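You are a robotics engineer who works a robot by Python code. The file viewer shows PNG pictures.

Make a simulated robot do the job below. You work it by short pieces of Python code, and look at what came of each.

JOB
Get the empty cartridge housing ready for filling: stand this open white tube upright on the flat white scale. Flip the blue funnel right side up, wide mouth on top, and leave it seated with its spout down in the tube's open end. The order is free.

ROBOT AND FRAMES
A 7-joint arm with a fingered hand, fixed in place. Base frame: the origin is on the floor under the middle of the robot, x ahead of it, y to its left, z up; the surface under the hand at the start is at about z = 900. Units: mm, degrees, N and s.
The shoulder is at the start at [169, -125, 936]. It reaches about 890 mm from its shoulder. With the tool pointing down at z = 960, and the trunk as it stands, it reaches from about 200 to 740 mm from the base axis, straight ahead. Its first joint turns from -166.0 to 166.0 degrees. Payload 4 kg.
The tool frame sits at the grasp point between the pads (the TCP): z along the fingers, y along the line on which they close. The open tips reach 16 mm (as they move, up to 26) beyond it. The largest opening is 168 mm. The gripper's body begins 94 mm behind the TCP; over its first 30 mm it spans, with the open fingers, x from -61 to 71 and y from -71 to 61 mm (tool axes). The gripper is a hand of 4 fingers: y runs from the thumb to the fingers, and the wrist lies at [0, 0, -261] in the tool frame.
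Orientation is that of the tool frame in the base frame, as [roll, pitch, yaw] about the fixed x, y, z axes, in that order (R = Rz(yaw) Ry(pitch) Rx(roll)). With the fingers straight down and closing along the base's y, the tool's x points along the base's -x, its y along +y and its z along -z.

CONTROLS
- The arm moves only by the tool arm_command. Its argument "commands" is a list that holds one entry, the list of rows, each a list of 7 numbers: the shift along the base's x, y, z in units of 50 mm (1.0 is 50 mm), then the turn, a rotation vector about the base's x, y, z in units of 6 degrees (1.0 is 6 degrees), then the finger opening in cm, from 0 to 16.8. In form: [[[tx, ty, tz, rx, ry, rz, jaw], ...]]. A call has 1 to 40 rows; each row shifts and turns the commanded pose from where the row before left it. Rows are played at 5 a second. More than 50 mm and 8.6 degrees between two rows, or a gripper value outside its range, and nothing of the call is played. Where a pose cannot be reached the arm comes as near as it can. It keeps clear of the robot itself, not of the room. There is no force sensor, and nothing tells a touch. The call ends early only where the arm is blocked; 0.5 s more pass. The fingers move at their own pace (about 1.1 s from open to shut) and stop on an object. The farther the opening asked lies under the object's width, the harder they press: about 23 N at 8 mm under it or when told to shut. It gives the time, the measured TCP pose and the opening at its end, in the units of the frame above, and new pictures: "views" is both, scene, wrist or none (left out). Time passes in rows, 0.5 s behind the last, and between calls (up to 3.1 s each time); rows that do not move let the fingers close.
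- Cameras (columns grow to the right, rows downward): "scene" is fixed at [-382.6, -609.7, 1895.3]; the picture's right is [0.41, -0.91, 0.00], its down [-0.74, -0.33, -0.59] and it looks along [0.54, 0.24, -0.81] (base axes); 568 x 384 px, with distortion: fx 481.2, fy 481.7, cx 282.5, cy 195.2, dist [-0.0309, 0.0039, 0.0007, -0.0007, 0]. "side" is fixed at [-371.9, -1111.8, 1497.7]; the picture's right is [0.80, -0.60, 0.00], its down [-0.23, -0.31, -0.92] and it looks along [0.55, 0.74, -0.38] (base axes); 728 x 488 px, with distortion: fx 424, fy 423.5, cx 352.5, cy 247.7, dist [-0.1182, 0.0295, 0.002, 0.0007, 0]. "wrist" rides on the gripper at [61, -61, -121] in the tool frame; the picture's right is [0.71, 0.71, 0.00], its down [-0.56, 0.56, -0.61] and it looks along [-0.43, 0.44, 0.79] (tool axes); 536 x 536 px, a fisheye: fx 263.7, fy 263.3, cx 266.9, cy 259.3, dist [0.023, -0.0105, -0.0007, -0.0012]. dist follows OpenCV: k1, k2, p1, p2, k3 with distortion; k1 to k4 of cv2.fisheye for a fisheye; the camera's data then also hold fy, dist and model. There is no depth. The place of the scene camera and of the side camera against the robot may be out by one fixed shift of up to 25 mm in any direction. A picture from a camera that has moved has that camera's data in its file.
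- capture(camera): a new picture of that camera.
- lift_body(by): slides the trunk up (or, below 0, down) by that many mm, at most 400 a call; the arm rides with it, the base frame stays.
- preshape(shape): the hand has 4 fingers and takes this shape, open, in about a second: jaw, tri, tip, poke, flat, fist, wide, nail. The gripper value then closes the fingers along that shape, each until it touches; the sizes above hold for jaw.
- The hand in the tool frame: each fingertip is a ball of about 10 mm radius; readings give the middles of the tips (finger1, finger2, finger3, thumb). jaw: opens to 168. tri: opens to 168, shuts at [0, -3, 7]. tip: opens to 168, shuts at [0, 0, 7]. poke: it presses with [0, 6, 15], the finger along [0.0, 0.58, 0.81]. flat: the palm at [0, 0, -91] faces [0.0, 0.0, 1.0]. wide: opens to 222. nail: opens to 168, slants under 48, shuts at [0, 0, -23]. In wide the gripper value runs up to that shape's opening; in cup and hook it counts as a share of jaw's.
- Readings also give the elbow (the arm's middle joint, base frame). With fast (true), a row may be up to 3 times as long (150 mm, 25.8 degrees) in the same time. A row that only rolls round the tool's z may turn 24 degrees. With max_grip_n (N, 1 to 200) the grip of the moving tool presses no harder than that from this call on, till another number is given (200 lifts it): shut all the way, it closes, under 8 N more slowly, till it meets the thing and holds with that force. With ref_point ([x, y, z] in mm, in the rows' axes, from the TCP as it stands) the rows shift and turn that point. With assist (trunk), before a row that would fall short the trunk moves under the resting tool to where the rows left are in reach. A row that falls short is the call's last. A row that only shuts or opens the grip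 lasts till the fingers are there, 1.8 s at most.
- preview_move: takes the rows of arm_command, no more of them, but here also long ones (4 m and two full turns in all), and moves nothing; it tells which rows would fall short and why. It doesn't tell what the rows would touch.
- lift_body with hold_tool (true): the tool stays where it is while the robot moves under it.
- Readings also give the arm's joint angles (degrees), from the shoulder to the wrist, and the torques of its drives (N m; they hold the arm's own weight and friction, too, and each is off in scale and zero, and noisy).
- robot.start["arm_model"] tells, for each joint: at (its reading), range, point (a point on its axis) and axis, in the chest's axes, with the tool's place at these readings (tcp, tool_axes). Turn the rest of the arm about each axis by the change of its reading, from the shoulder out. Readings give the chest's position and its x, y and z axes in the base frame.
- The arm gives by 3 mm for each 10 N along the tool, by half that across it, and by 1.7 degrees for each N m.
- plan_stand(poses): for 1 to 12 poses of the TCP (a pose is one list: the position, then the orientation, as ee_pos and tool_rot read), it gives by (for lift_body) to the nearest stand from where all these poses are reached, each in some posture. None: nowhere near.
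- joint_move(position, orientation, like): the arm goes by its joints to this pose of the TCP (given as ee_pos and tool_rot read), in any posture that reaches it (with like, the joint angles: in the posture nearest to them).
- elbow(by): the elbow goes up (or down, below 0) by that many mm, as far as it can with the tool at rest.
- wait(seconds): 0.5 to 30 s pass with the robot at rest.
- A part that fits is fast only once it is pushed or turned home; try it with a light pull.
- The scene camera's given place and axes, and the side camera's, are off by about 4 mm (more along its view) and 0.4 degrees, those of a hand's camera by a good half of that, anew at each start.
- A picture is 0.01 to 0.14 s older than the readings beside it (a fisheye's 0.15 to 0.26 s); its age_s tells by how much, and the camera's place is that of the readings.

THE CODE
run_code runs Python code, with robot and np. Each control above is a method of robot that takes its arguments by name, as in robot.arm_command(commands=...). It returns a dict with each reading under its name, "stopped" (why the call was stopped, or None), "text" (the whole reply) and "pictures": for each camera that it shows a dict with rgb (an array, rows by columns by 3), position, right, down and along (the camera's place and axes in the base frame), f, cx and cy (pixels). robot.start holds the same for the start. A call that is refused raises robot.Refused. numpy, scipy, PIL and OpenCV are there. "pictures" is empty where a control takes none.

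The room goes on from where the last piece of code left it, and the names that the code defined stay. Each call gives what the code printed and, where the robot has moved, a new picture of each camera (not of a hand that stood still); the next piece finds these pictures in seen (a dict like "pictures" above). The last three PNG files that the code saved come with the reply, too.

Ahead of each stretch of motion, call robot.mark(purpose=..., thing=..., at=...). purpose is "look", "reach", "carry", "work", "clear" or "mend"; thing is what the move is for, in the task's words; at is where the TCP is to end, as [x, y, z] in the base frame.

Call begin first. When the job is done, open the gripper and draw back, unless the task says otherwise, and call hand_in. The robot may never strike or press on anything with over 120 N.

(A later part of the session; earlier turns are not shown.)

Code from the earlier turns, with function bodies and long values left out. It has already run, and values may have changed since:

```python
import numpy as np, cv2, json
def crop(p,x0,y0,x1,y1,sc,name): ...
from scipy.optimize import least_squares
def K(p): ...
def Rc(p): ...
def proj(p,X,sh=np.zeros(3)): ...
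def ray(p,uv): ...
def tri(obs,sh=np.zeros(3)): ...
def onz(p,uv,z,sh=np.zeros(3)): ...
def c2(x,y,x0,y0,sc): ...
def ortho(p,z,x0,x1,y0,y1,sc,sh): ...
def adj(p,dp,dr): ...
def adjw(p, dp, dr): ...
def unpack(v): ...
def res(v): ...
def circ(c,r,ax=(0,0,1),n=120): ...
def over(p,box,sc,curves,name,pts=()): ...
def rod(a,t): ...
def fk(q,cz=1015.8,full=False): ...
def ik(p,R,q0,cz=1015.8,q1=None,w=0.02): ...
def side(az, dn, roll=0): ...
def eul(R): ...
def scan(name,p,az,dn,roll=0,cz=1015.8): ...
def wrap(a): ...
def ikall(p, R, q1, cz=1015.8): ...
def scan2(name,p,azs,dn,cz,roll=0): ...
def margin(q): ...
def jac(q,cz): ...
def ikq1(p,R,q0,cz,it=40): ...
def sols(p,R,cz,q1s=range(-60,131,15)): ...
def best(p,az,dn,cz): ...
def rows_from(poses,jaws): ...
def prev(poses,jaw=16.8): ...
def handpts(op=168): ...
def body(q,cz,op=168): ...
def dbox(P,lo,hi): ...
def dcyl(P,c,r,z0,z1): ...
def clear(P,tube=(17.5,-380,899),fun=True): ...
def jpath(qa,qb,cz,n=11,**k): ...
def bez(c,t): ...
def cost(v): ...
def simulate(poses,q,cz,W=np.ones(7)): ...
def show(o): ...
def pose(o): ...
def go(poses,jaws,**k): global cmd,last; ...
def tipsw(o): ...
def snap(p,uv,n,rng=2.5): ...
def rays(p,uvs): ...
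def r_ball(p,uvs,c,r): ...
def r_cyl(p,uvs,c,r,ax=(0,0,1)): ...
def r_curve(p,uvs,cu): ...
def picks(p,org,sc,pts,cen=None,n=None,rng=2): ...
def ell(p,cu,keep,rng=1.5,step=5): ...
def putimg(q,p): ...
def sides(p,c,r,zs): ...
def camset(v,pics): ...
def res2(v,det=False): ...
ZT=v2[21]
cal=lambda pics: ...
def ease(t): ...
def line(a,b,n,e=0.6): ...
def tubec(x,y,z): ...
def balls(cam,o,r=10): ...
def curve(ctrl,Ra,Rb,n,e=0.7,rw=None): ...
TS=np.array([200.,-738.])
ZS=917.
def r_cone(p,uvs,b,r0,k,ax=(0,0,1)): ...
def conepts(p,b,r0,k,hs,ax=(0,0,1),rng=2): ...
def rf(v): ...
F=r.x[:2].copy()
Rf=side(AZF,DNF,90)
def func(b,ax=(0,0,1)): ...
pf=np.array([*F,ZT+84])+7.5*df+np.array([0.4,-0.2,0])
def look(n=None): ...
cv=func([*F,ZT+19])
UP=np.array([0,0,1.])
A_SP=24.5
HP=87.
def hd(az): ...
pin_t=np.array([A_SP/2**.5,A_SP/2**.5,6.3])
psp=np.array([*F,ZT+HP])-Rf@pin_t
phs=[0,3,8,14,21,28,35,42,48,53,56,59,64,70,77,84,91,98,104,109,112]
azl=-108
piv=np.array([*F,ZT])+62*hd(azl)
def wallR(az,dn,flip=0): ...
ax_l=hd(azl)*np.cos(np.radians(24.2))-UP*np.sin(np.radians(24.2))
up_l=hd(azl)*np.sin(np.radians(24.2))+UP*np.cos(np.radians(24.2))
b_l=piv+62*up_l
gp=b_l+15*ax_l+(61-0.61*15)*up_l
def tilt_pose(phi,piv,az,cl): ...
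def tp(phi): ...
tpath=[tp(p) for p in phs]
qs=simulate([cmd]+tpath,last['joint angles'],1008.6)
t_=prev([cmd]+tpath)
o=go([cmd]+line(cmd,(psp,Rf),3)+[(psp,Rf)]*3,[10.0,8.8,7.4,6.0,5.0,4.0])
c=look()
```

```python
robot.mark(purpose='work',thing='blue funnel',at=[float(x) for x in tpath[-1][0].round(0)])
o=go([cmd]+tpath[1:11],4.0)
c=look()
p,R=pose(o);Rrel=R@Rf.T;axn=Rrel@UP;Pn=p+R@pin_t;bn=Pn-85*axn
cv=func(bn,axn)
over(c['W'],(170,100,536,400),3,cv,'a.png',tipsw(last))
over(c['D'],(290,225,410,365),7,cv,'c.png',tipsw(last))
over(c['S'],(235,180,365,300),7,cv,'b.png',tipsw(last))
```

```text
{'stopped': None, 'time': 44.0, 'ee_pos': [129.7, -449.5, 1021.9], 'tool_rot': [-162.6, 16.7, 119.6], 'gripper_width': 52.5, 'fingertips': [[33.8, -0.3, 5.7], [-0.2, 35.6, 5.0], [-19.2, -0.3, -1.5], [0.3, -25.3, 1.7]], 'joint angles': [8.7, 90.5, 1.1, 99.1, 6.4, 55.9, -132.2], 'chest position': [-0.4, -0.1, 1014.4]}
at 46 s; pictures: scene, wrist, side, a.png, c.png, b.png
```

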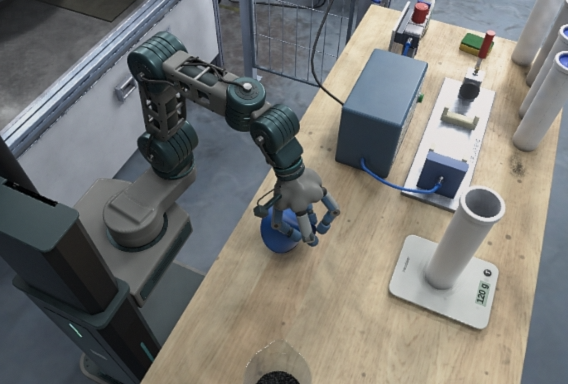

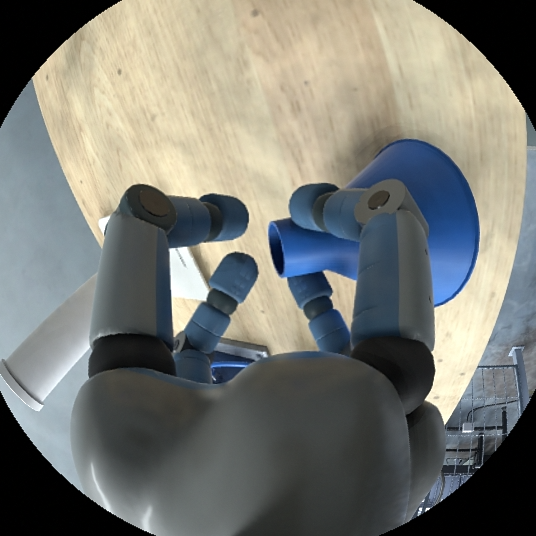

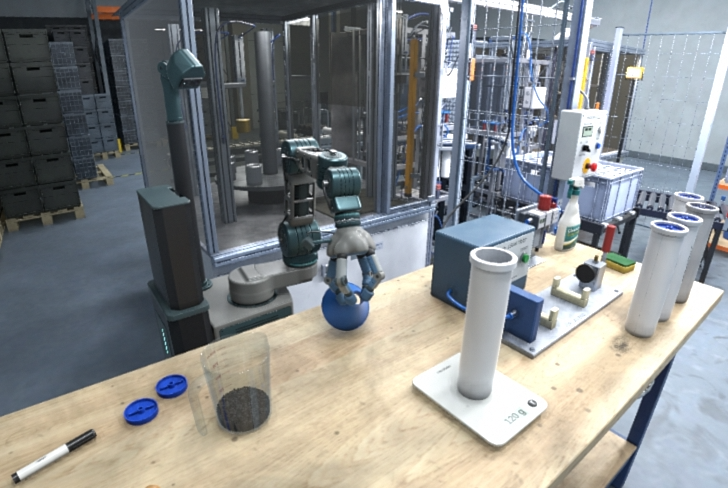

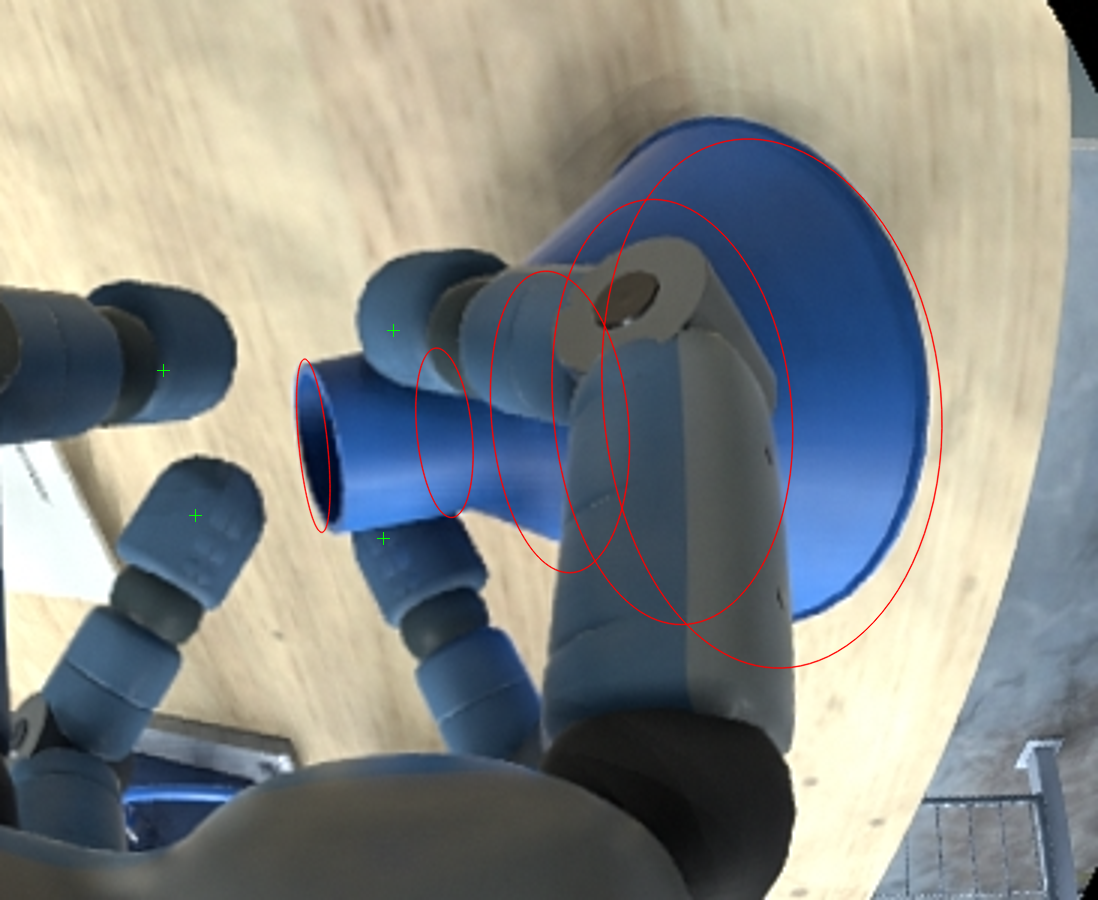

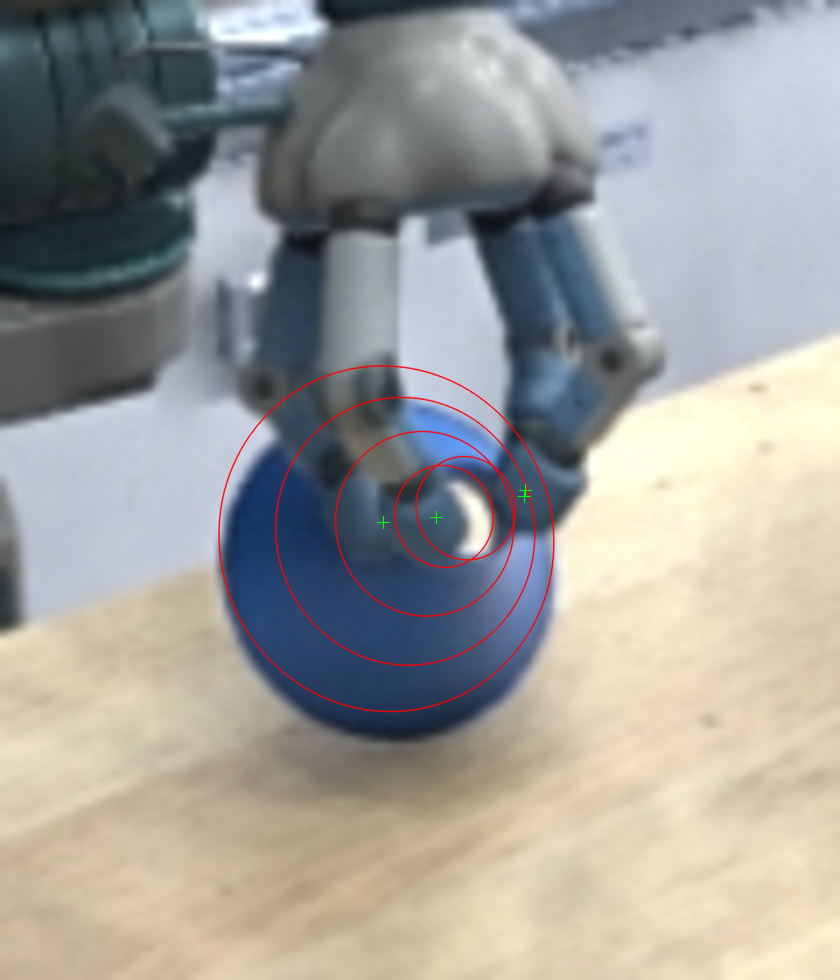

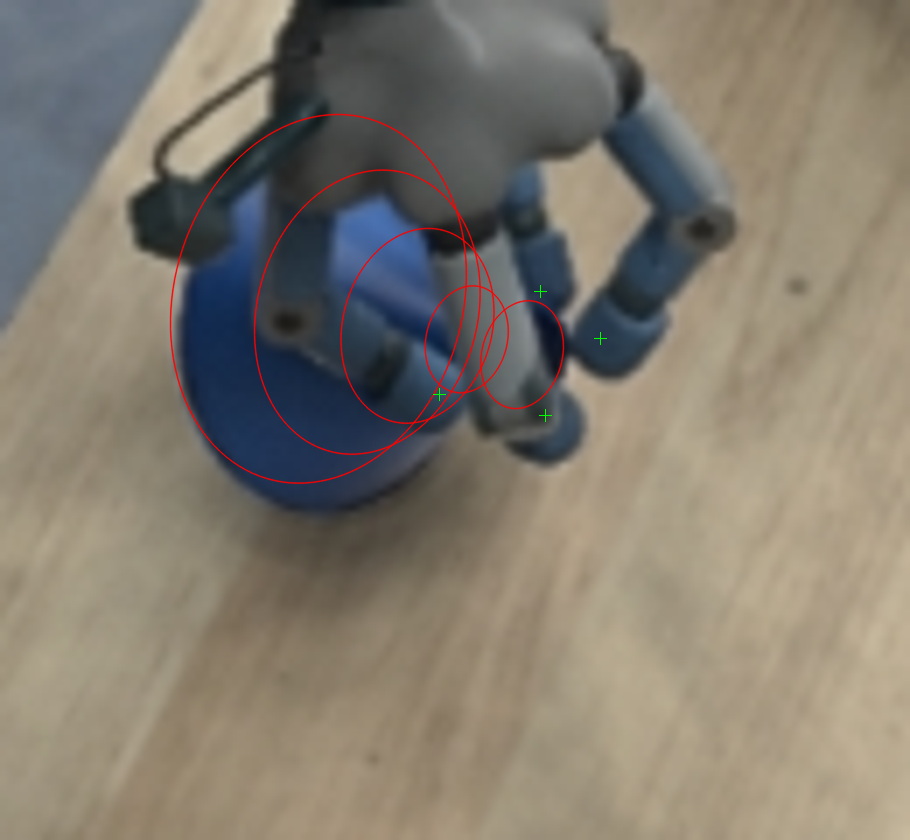

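```python
def axv(az,el): return hd(az)*np.cos(np.radians(el))+UP*np.sin(np.radians(el))
def sil(p,uvs,b,ax):
    def hullD(cs):
        U=np.vstack([proj(p,cu) for cu in cs]);hl=cv2.convexHull((U*10).astype(np.float32))
        return np.array([-cv2.pointPolygonTest(hl,(float(u[0]*10),float(u[1]*10)),True)/10 for u in uvs])
    b=np.array(b);cs=[circ(b,61.6,ax,72),circ(b+2*ax,61.4,ax,72),circ(b+73*ax,17.1,ax,36)]
    return np.minimum(hullD(cs),hullD([circ(b+60*ax,17,ax,36),circ(b+101*ax,16.8,ax,36)]))
def fitfun(obs,b,az,el):
    f=lambda v:np.concatenate([sil(p,u,v[:3],axv(v[3],v[4]))*w for p,u,w in obs])
    r=least_squares(f,[*b,az,el],diff_step=None,x_scale=1,jac=lambda v:np.array([(f(v+e*.2)-f(v-e*.2))/.4 for e in np.eye(5)]).T,loss='soft_l1',max_nfev=30)
    print('fit',r.x,'rms',r.fun.std().round(2),np.abs(r.fun).max().round(1));return r.x[:3],axv(r.x[3],r.x[4])
def pk(org,sc,pts): return np.array([c2(x,y,*org,sc) for x,y in pts])
obs=[(c['W'],pk((170,100),3,[(620,166),(660,129),(715,117),(780,133),(850,186),(905,270),(929,390),(915,505),(870,580),(805,615),(560,228),(530,259),(550,537),(490,517),(345,531),(400,523),(330,359),(296,410)]),1),
(c['D'],pk((290,225),7,[(260,455),(226,530),(225,600),(258,680),(320,728),(400,743),(480,718),(535,660),(556,590),(430,405),(480,428)]),1.5),
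(c['S'],pk((235,180),7,[(183,300),(186,380),(215,450),(265,498),(325,514),(390,494),(425,458)]),1.5)]
b_,ax_=fitfun(obs,bn,-108,42)
dn_=-(UP-ax_*ax_[2]);dn_/=np.linalg.norm(dn_);low=b_+61.6*dn_;print('lowest rim point',low,'pinch',Pn,'h of pinch',(Pn-b_)@ax_,'off axis',Pn-b_-((Pn-b_)@ax_)*ax_,'lever',Pn-low,np.linalg.norm(Pn-low))
```

```text
fit [ 155.   -367.05  948.46 -106.92   40.88] rms 0.94 2.0
lowest rim point [ 143.27 -405.62  901.89] pinch [ 135.83 -430.63 1006.2 ] h of pinch 87.99980108372196 off axis [0.19 0.07 0.14] lever [ -7.44 -25.01 104.31] 107.52643645214826
at 46 s; pictures: none, as the robot has not moved
```

```python
piv=np.array([low[0],low[1],ZT]);azp=-107
els=[74,70,64,57,49,41,33,26,20,16,13.5]
lay=[]
for i,e in enumerate(els):
    dn=66+27*np.sin(min(1,(76-e)/45)*np.pi/2)
    R=side(-108,dn,90);P=piv+107.5*axv(azp,e)+UP*1.0*(i==0);lay.append((P-R@pin_t,R))
print(cmd[0],lay[0][0],lay[-1][0])
t_=prev([cmd]+lay,4.0);print(t_);assert t_.startswith('every')
robot.mark(purpose='work',thing='blue funnel',at=[float(x) for x in lay[-1][0].round(0)])
o=go([cmd]+lay,4.0)
c=look()
p,R=pose(o);Pn=p+R@pin_t;axn=axv(azp,-22);bn=Pn-88*axn
cv=func(bn,axn)
over(c['W'],(170,100,536,450),3,cv,'a.png',tipsw(last))
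over(c['D'],(300,255,420,385),7,cv,'c.png',tipsw(last))
over(c['S'],(245,200,375,320),7,cv,'b.png',tipsw(last))
print(o['joint torques'])
```

```text
[ 130.48 -448.71 1020.08] [ 128.32 -453.29 1018.7 ] [ 105.04 -529.17  929.41]
every row is in reach
{'stopped': None, 'time': 50.3, 'ee_pos': [105.1, -529.9, 930.3], 'tool_rot': [177.5, -2.1, 117.2], 'gripper_width': 52.5, 'fingertips': [[33.8, -0.3, 5.7], [-0.2, 35.6, 5.0], [-19.2, -0.3, -1.5], [0.3, -25.3, 1.7]], 'joint angles': [31.1, 72.2, 35.3, 66.1, -3.7, 81.8, -126.7], 'chest position': [-0.5, -0.9, 1018.8]}
[-1.55, 0.18, -21.63, -5.13, 0.05, -0.09, 0.02]
at 52 s; pictures: scene, wrist, side, a.png, c.png, b.png
```

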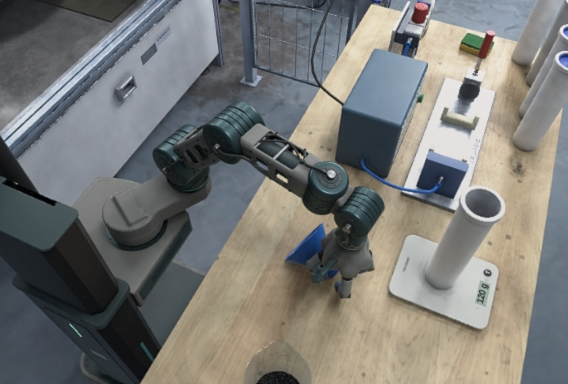

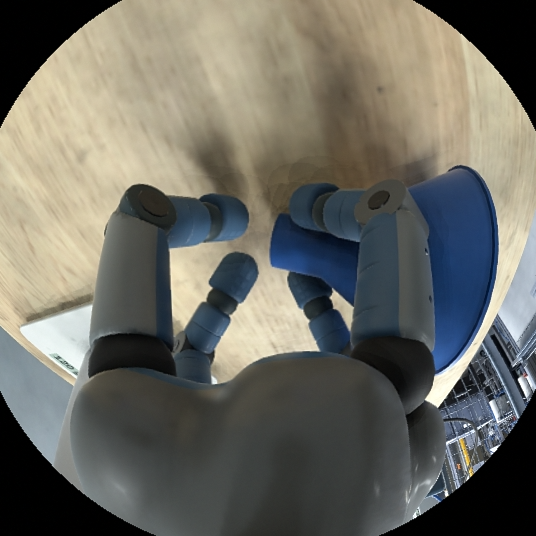

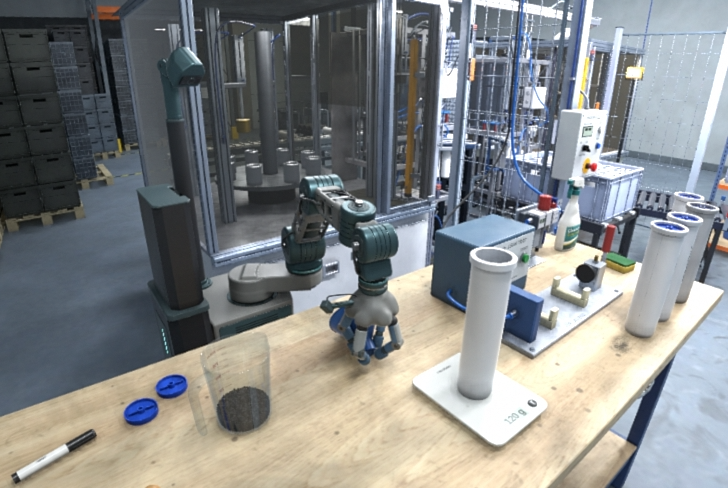

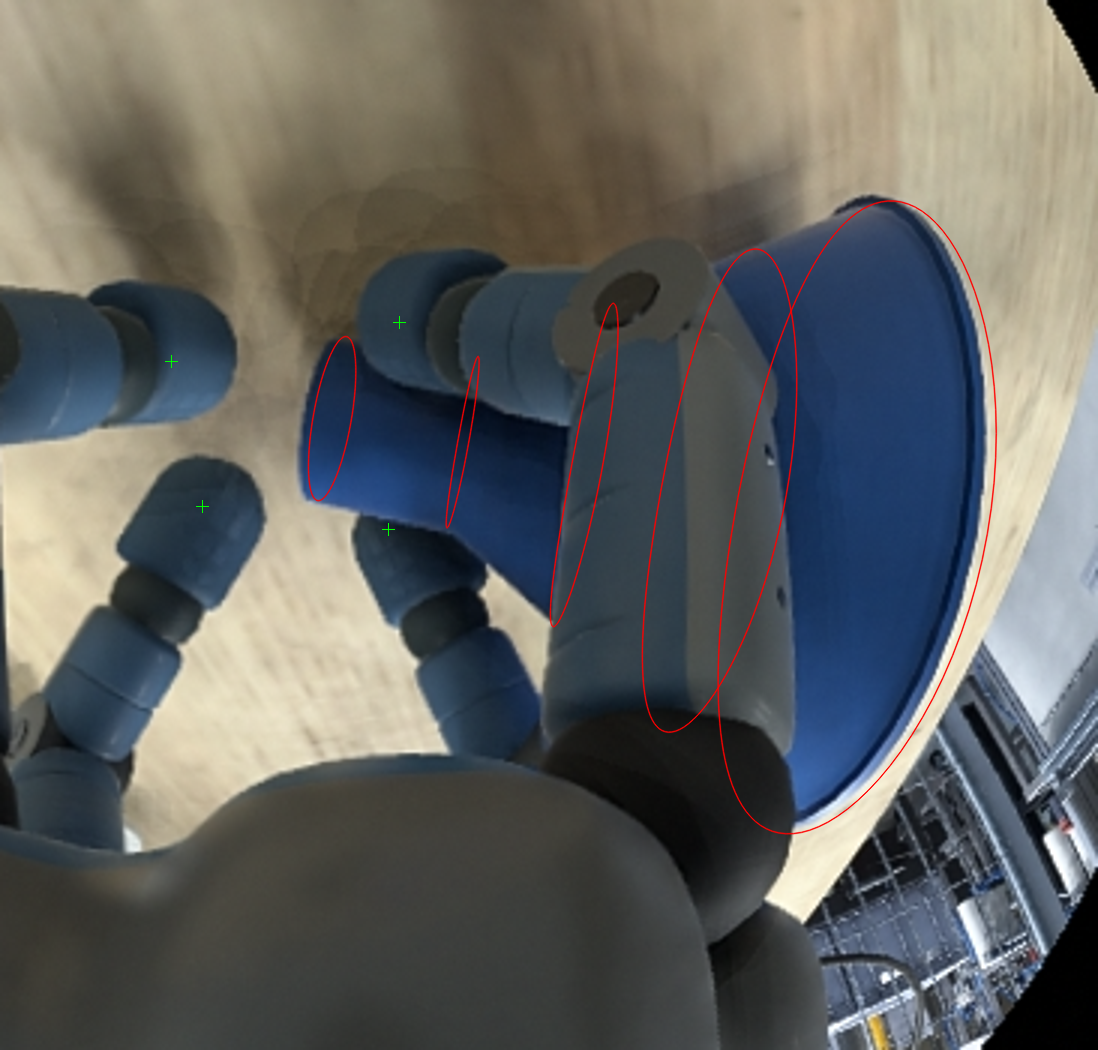

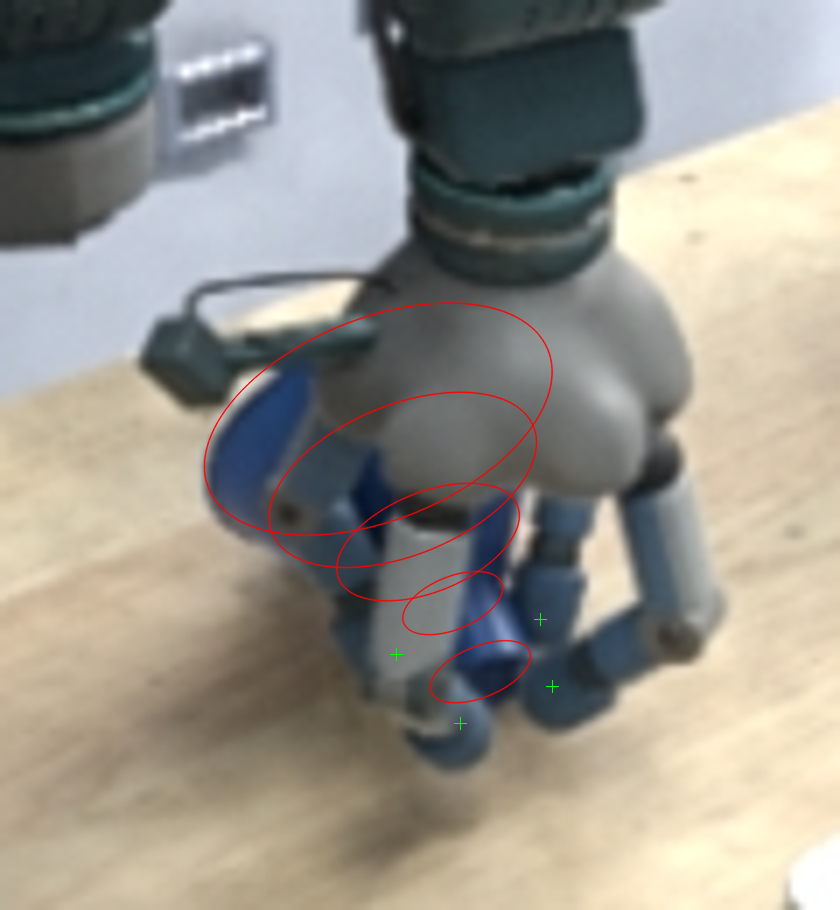

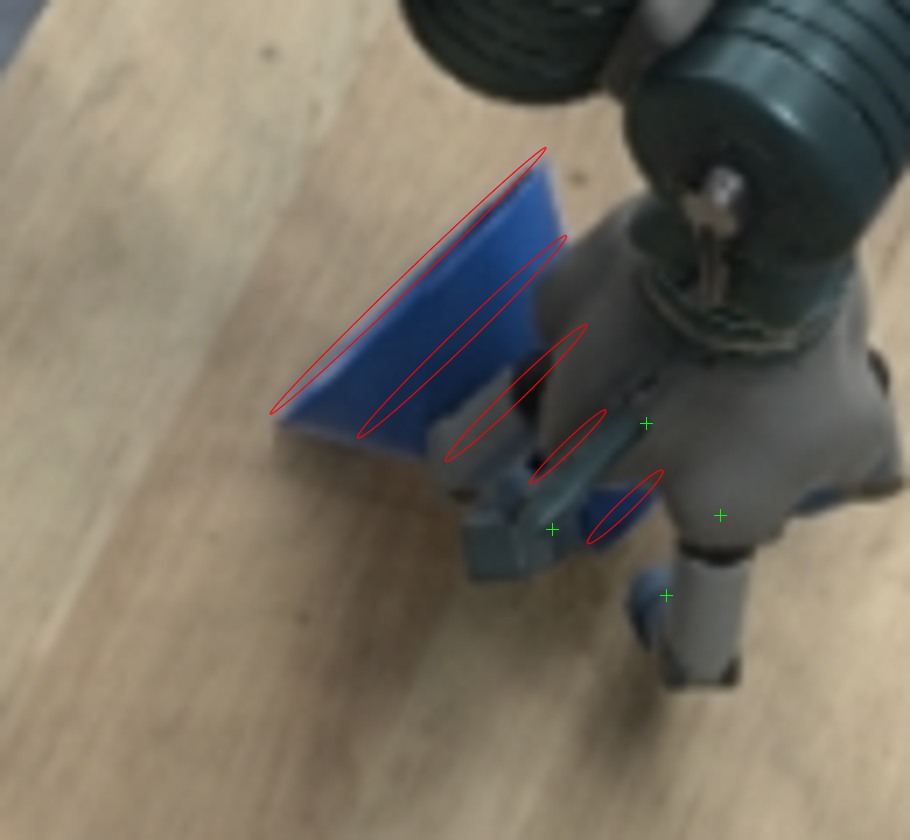

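```python
pl,Rl=cmd
robot.mark(purpose='clear',thing='blue funnel',at=[float(x) for x in (pl+[0,0,20]).round(0)])
o=go([cmd,(pl-[0,0,2],Rl),(pl-[0,0,3],Rl),(pl-[0,0,3],Rl),(pl-[0,0,3],Rl),(pl+[0,0,3],Rl),(pl+[0,0,20],Rl)],[4.0,4.0,5.8,6.8,7.8,8.5])
c=look()
over(c['W'],(170,100,536,450),3,cv,'a.png',tipsw(last))
over(c['S'],(245,200,375,320),7,cv,'b.png',tipsw(last))
```

```text
{'stopped': None, 'time': 54.9, 'ee_pos': [104.8, -529.0, 949.1], 'tool_rot': [177.7, -2.0, 117.0], 'gripper_width': 85.1, 'fingertips': [[51.8, 0.2, 6.8], [-0.7, 52.3, 6.3], [-52.0, 0.5, 5.6], [0.4, -52.0, 7.2]], 'joint angles': [32.4, 70.9, 33.7, 64.8, -4.8, 84.5, -125.5], 'chest position': [-0.4, -0.7, 1018.8]}
at 55 s; pictures: scene, wrist, side, a.png, b.png
```

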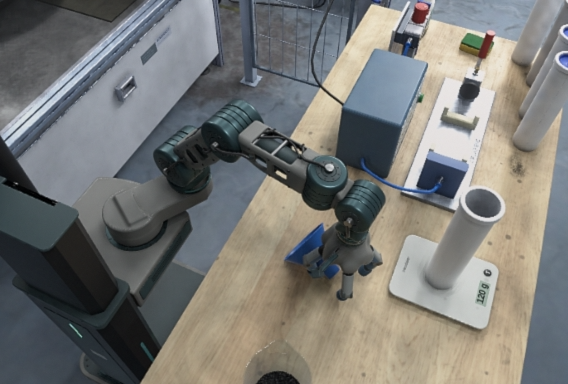

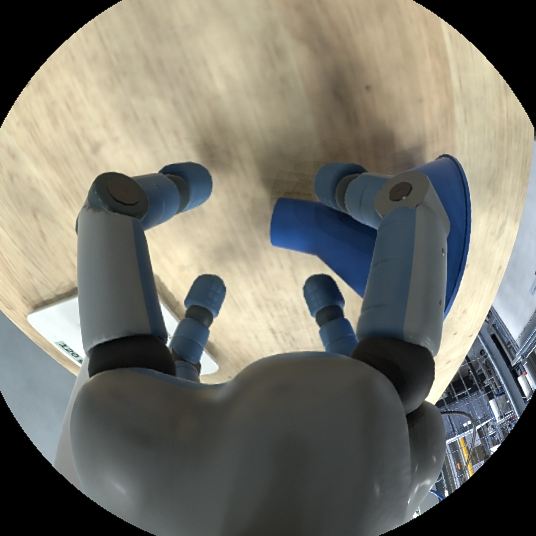

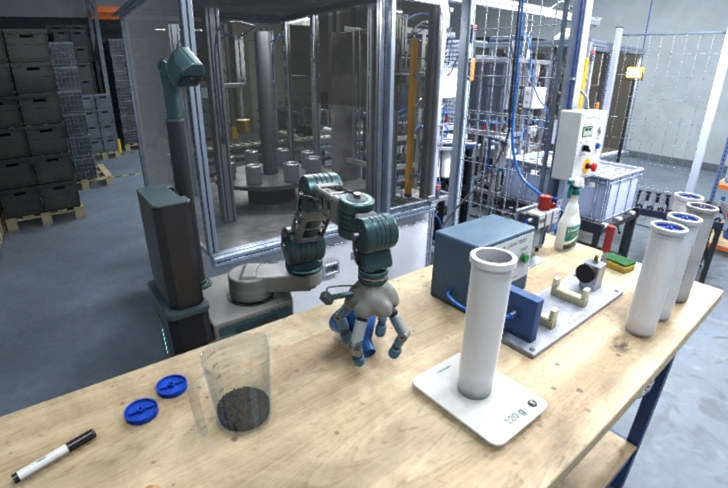

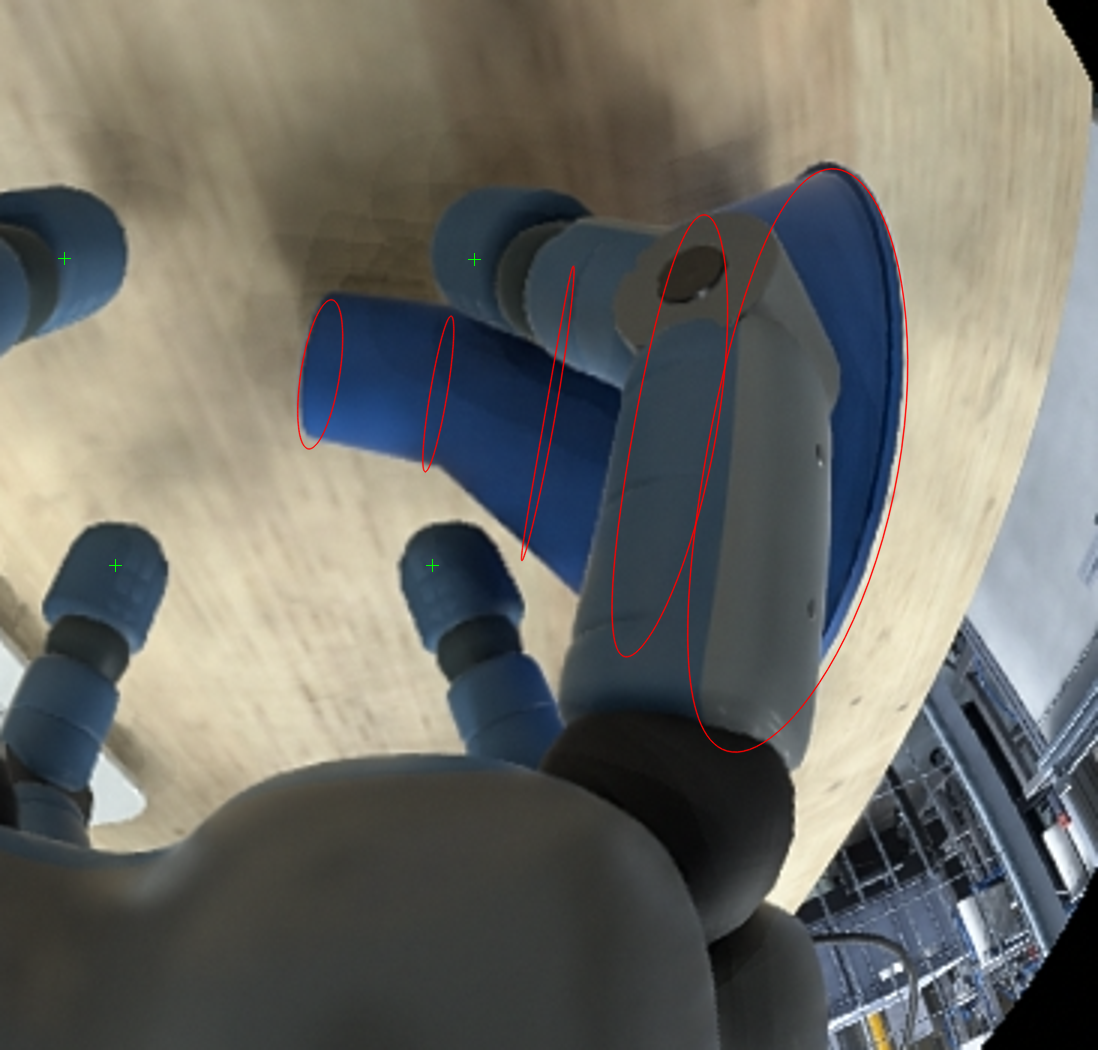

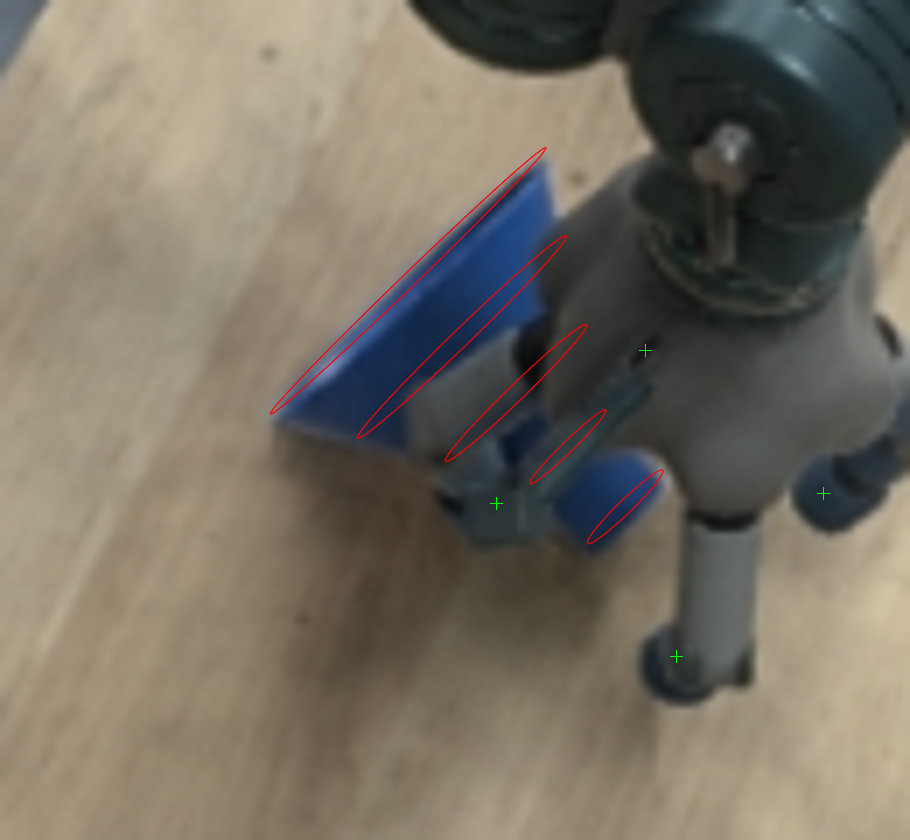

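```python
obs=[(c['W'],pk((170,100),3,[(760,196),(825,162),(865,185),(893,245),(907,340),(900,470),(870,570),(835,640),(570,585),(500,520),(440,467),(370,450),(305,430),(301,380),(312,315),(335,293),(410,302)]),1),
(c['S'],pk((245,200),7,[(543,160),(551,210),(480,220),(400,298),(274,420),(340,440),(400,452),(597,552),(640,518),(664,486)]),1.5)]
b_,ax_=fitfun(obs,bn,-107,-23)
def frame(b,ax):
    u=UP-ax*ax[2];u/=np.linalg.norm(u);return np.c_[np.cross(u,ax),u,ax]   # columns: side, pinch radial, spout
Ml=frame(b_,ax_);print('low rim',b_-61.6*Ml[:,1],'low spout',b_+101*ax_-16.8*Ml[:,1])
AL=np.arctan(0.61)
def grip(g,hh=16.):
    gen=np.array([0,-np.sin(AL),np.cos(AL)]);y=-np.array([0,np.cos(AL),np.sin(AL)]);R=np.c_[np.cross(y,gen),y,gen]@rod([0,1,0],np.radians(g))
    return np.array([0,60.6-0.61*hh,hh])-7*R[:,2],R
def upright(az):  # pinch side lies toward az+180
    u=-hd(az);return np.c_[np.cross(u,-UP),u,-UP]
seat=np.array([*TS,ZS+288+51])
def margin7(q): return min(margin(q),172-abs(q[6]))
for g in (-30,-20,0,20,30):
    gp,gR=grip(g);pw,Rw=b_+Ml@gp,Ml@gR
    print('gamma',g,'z',Rw[:,2].round(2),[q.round(0).astype(int).tolist() for q in sols(pw,Rw,1015,(0,25,50))])
    for cz in (1100,):
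      for azi in (-125,-100,-80,-60,-35):
        M=upright(azi);L=sols(seat+M@gp,M@gR,cz,(55,80));L2=sols(seat+M@gp+[0,0,58],M@gR,cz,(65,80))
        if L: print('    ins',azi,[q.round(0).astype(int).tolist() for q in L],'above',[q.round(0).astype(int).tolist() for q in L2[-1:]])
```

```text
fit [ 137.08 -426.4   953.54 -107.85  -20.06] rms 1.34 4.3
low rim [ 143.55 -406.29  895.68] low spout [ 109.76 -511.22  903.12]
gamma -30 z [ 0.31 -0.67 -0.68] [[0, 133, 10, 108, -51, 28, -177], [25, 117, -3, 124, -55, 29, 176], [50, 99, -18, 139, -60, 32, 175]]
    ins -35 [[55, 41, 21, 54, -19, 62, -32], [80, 3, 13, 66, 1, 59, -39], [80, 14, 44, 6, -76, 82, 28]] above [[80, 9, 31, 23, -34, 83, -10]]
gamma -20 z [ 0.15 -0.66 -0.73] [[0, 124, 2, 113, -34, 28, -177], [25, 107, -12, 128, -39, 29, 179], [50, 84, -29, 142, -42, 32, -179]]
    ins -60 [[55, 38, 44, 8, -44, 92, 16], [80, 4, 44, 5, -56, 98, 35]] above []
gamma 0 z [-0.19 -0.59 -0.78] [[0, 97, -3, 115, 8, 30, -175], [25, 70, -19, 130, 9, 31, -175], [50, 26, -32, 140, 24, 36, -169]]
    ins -80 [[80, 4, 31, 32, -29, 86, 26]] above []
gamma 20 z [-0.51 -0.45 -0.73] [[0, 75, 9, 105, 46, 33, -177], [25, 42, -4, 121, 51, 34, -172], [50, -1, -11, 130, 62, 40, -164]]
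    ins -100 [[80, -7, 43, 8, 57, 95, -34]] above []
gamma 30 z [-0.64 -0.36 -0.68] [[0, 68, 20, 95, 63, 35, 179], [25, 35, 7, 114, 65, 36, -173], [50, -5, 2, 122, 74, 42, -166]]
    ins -125 [[55, 33, 18, 58, -15, 61, 44], [80, -7, 14, 65, 5, 59, 38], [80, 6, 45, 5, -75, 84, 108]] above [[65, 10, 36, 13, 30, 88, 11]]
at 55 s; pictures: none, as the robot has not moved
```

```python
def fitlying(obs,b,az):
    def mk(v):
        ax=axv(v[2],-24.0);return np.array([v[0],v[1],ZT+61.6*np.cos(np.radians(24))+v[3]]),ax
    f=lambda v:np.r_[np.concatenate([sil(p,u,*mk(v))*w for p,u,w in obs]),v[3]*1.5]
    r=least_squares(f,[b[0],b[1],az,0],jac=lambda v:np.array([(f(v+e*.2)-f(v-e*.2))/.4 for e in np.eye(4)]).T,loss='soft_l1',max_nfev=30)
    print('lying',r.x,r.fun.std().round(2));return mk(r.x)
b_,ax_=fitlying(obs,b_,-107.8);Ml=frame(b_,ax_)
GAM=27
gp,gR=grip(GAM);gR=gR@np.diag([-1,-1,1.])
pw,Rw=b_+Ml@gp,Ml@gR
def fcloud(b,ax): return np.vstack([circ(np.array(b)+h*ax,max(17,62-0.61*h),ax,40) for h in range(0,102,6)])
def tippts(op):
    H=handpts(op);keep=[i for i in range(len(H)) if not (i<36 and (i//9)%2==0 and i%9<8)];P=list(H[keep])
    for sg in (1,-1):
        for t in np.linspace(0,1,9): P.append([sg*(43+81*t+8*np.sin(np.pi*t)),0,-97+100*t,13])
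    return np.array(P)
def hclear(p,R,H,cloud):
    P=p+H[:,:3]@R.T;return int((np.linalg.norm(P[:,None]-cloud[None],axis=2).min(1)-H[:,3]).min())
pwp=pw-58*Rw[:,2]
def turnseq(Ra,Rb,ts):
    # swing the tool axis the short way, roll about it the rest
    za,zb=Ra[:,2],Rb[:,2];ax=np.cross(za,zb);an=np.arcsin(np.linalg.norm(ax));ax/=np.linalg.norm(ax)
    M=(rod(ax,an)@Ra).T@Rb;ro=np.arctan2(M[1,0],M[0,0]);return [rod(ax,an*t)@Ra@rod([0,0,1],ro*t) for t in ts],np.degrees([an,ro])
n=24;pts=curve([cmd[0],cmd[0]+[0,0,120],pwp+[-25,-50,55],pwp],cmd[1],Rw,n,e=0.3)
ts=np.clip((np.arange(1,n+1)-3)/(n-3),0,1);ts=0.8*ts+0.2*ease(ts);Rs_,ang=turnseq(cmd[1],Rw,ts);print(ang)
appr=[(p,R) for (p,_),R in zip(pts,Rs_)]
cl=fcloud(b_,ax_);qs=simulate([cmd]+appr+[(pw,Rw)],last['joint angles'],1018)
for (p,R),q in list(zip(appr,qs))[1::2]: print(p.round(0),q.round(0),hclear(p,R,handpts(85),cl))
print('tip open',hclear(pwp,Rw,tippts(168),cl),'at grasp',hclear(pw,Rw,tippts(50),cl),qs[-1].round(0),clear(np.c_[pw+tippts(50)[:,:3]@Rw.T,tippts(50)[:,3]],tube=(*TS,ZS),fun=False))
rows=np.array(rows_from([cmd]+appr,[8.5]*40));print(np.linalg.norm(rows[:,:3],axis=1).max()*50,np.linalg.norm(rows[:,3:6],axis=1).max()*6)
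print(prev([cmd]+appr+[(pw,Rw)],8.5))
def Mof(az,el):
    ax=axv(az,el);u=axv(az,el+90);return np.c_[np.cross(u,ax),u,ax]
az0=np.degrees(np.arctan2(ax_[1],ax_[0]));AZE=58
def flip(n,P0_,az0,el0,Pend):
    out=[];pts=curve([P0_,P0_+[0,10,120],Pend+[-30,150,30],Pend+[0,40,10],Pend],np.eye(3),np.eye(3),n,e=0.5)
    for i,(P,_) in enumerate(pts):
        t=min(1,(i+1)/(n-2));t=0.75*t+0.25*ease(t);M=Mof(az0+(AZE-az0)*t,el0+(-90-el0)*t);out.append((P,M@gR,P-M@gp,M[:,2]))
    return out
Pend=seat+Mof(AZE,-90)@gp+[0,0,62]
fl=flip(30,pw+[0,0,85],az0,-24,Pend);qs2=simulate([(pw+[0,0,85],Rw)]+[f[:2] for f in fl]+[(Pend-[0,0,62],fl[-1][1])],qs[-1],1103)
for f,q in list(zip(fl,qs2))[1::2]:
    cc=fcloud(f[2],f[3]);H=tippts(0)
    print(f[0].round(0),q.round(0),'funnel-tube',int(dcyl(np.c_[cc,0*cc[:,0]],TS,39,ZS,ZS+288).min()),'hand-tube',clear(np.c_[f[0]+H[:,:3]@f[1].T,H[:,3]],tube=(*TS,ZS),fun=False)['tube'])
print(qs2[-1].round(0))
```

```text
lying [ 135.29 -427.16 -106.6     3.21] 2.11
[ 45.15 142.93]
[ 105. -529.  963.] [  33.   70.   33.   63.   -5.   87. -125.] 5
[ 106. -528.  978.] [  36.   63.   30.   65.   14.   87. -135.] 5
[ 107. -527.  995.] [  44.   49.   23.   72.   33.   83. -135.] 2
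[ 109. -524. 1013.] [  50.   34.   19.   75.   52.   80. -132.] 2
[ 112. -519. 1032.] [  57.   20.   18.   74.   72.   77. -130.] 5
[ 118. -512. 1050.] [  59.   11.   19.   69.   90.   73. -127.] 10
[ 125. -502. 1064.] [  53.   15.   17.   70.   92.   69. -113.] 19
[ 135. -487. 1072.] [ 46.  20.  12.  77.  87.  64. -90.] 27
[ 144. -471. 1071.] [ 39.  23.   8.  85.  81.  59. -66.] 29
[ 152. -458. 1064.] [ 35.  25.   5.  94.  78.  54. -44.] 29
[ 158. -447. 1055.] [ 30.  26.   3. 100.  76.  49. -24.] 27
[ 163. -438. 1046.] [ 27.  27.   3. 106.  75.  45.  -6.] 25
tip open 72 at grasp 22 [ 31.  31.   2. 115.  61.  39.   4.] {'table': 43, 'box': 157, 'fix': 128, 'beaker': 157, 'tube': 170}
9.907438772437475 7.849369086476573
would fall short: row 19, 20, 21, 22, 23, 24, 25 (row 19: joint 5, 6 at its end (1 is at the shoulder); short by 4.0 mm and 4.0 degrees; another posture of the arm reaches the last pose; with assist the robot looks for a place from which the rows are in reach)
[ 130. -458. 1104.] [ 33.  31.  -4. 117.  57.  41.  -7.] funnel-tube 194 hand-tube 191
[ 131. -459. 1124.] [ 35.  31.  -9. 115.  53.  45. -21.] funnel-tube 196 hand-tube 215
[ 134. -462. 1147.] [ 38.  30. -12. 111.  51.  51. -36.] funnel-tube 198 hand-tube 213
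[ 140. -469. 1172.] [ 40.  30. -12. 104.  50.  57. -53.] funnel-tube 197 hand-tube 208
[ 147. -479. 1198.] [ 41.  30.  -8.  93.  54.  64. -73.] funnel-tube 193 hand-tube 199
[ 155. -493. 1224.] [  39.   33.    1.   75.   67.   70. -102.] funnel-tube 184 hand-tube 164
[ 166. -511. 1248.] [ 120. -103.   -1.   66.  118.   52. -118.] funnel-tube 167 hand-tube 136
[ 177. -532. 1270.] [-14. 116. -63. 215. -75. 105.   9.] funnel-tube 139 hand-tube 125
[ 188. -556. 1287.] [ 29.  64.  29.  22. -27. 102. -72.] funnel-tube 112 hand-tube 129
[ 198. -582. 1301.] [ 41.  48.  29.  19. -26. 103. -83.] funnel-tube 87 hand-tube 135
[ 208. -608. 1309.] [ 52.  34.  30.  16. -26. 102. -93.] funnel-tube 58 hand-tube 121
[ 216. -633. 1313.] [  59.   25.   31.   16.  -25.   99. -104.] funnel-tube 26 hand-tube 111
[ 221. -656. 1313.] [  64.   19.   28.   23.  -25.   91. -114.] funnel-tube 18 hand-tube 101
[ 225. -676. 1311.] [  73.    9.   26.   30.  -25.   83. -122.] funnel-tube 20 hand-tube 92
[ 226. -690. 1307.] [  76.    3.   32.   22.  -17.   86. -128.] funnel-tube 17 hand-tube 81
[  46.   50.   38.   23.  -49.   74. -109.]
at 55 s; pictures: scene, wrist, side
```

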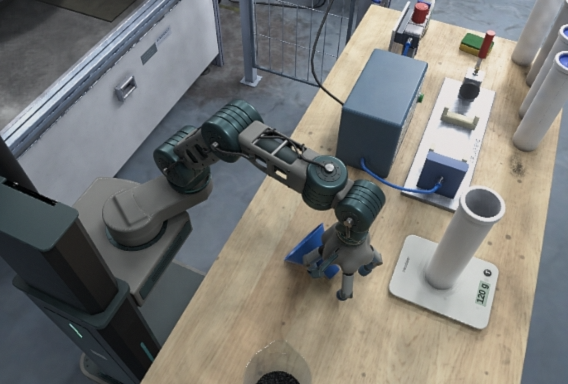

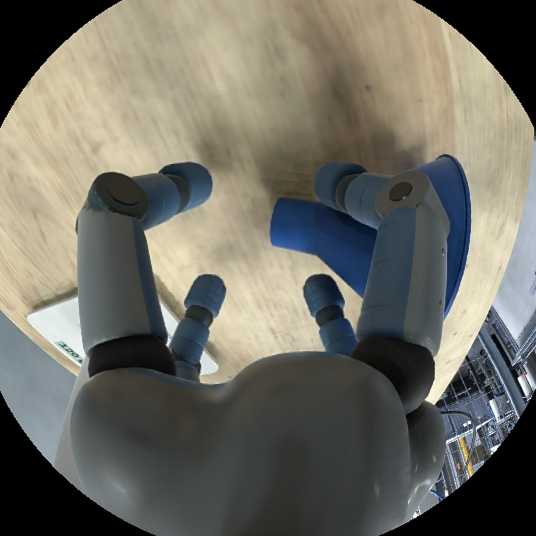

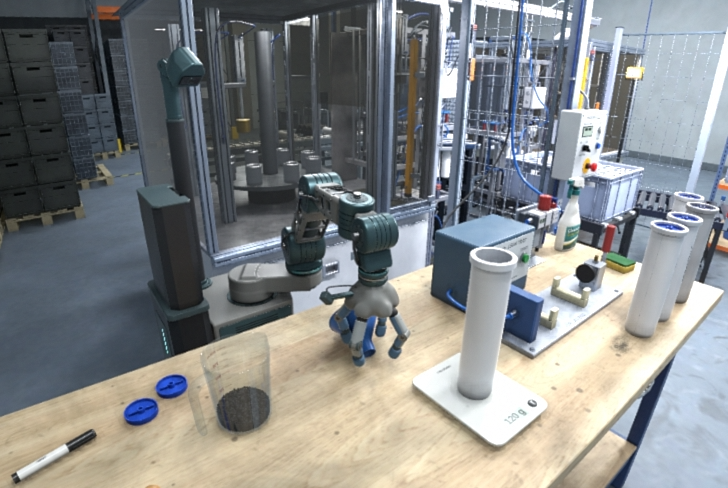

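```python
print(last['trunk travel left (down, up)'])
robot.mark(purpose='clear',thing='blue funnel',at=[float(x) for x in (cmd[0]+[0,0,88]).round(0)])
o=robot.lift_body(by=88);last=o;show(o);print(o['text'])
cmd=(cmd[0]+[0,0,88],cmd[1])
c=look();cv=func(b_,ax_)
over(c['W'],(220,90,480,330),4,cv,'a.png')
over(c['S'],(265,205,365,300),9,cv,'b.png')
over(c['D'],(310,280,400,375),9,cv,'c.png')
```

```text
[-500.0, 90.0]
{'stopped': None, 'time': 56.4, 'ee_pos': [104.5, -528.9, 1037.2], 'tool_rot': [177.6, -1.9, 117.1], 'gripper_width': 85.1, 'fingertips': [[51.8, 0.2, 6.8], [-0.7, 52.3, 6.3], [-52.0, 0.5, 5.6], [0.4, -52.0, 7.2]], 'joint angles': [32.4, 71.0, 33.9, 64.3, -5.5, 84.9, -125.0], 'chest position': [-0.1, -0.9, 1105.1]}
time: 56.4
ee_pos: [104.5, -528.9, 1037.2]
tool_rot: [177.6, -1.9, 117.1]
gripper_width: 85.1
shape: jaw
fingertips: [[51.8, 0.2, 6.8], [-0.7, 52.3, 6.3], [-52.0, 0.5, 5.6], [0.4, -52.0, 7.2]]
joint angles: [32.4, 71.0, 33.9, 64.3, -5.5, 84.9, -125.0]
joint torques: [-0.83, -0.25, -21.1, -5.49, -0.09, 0.13, 0.07]
elbow: [161.7, -258.2, 1301.3]
trunk travel left (down, up): [-588.0, 2.0]
chest position: [-0.1, -0.9, 1105.1]
chest axes: [[1.0, 0.0, 0.0], [0.0, 1.0, 0.0001], [0.0, -0.0001, 1.0]]
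at 56 s; pictures: scene, wrist, side, a.png, b.png, c.png
```

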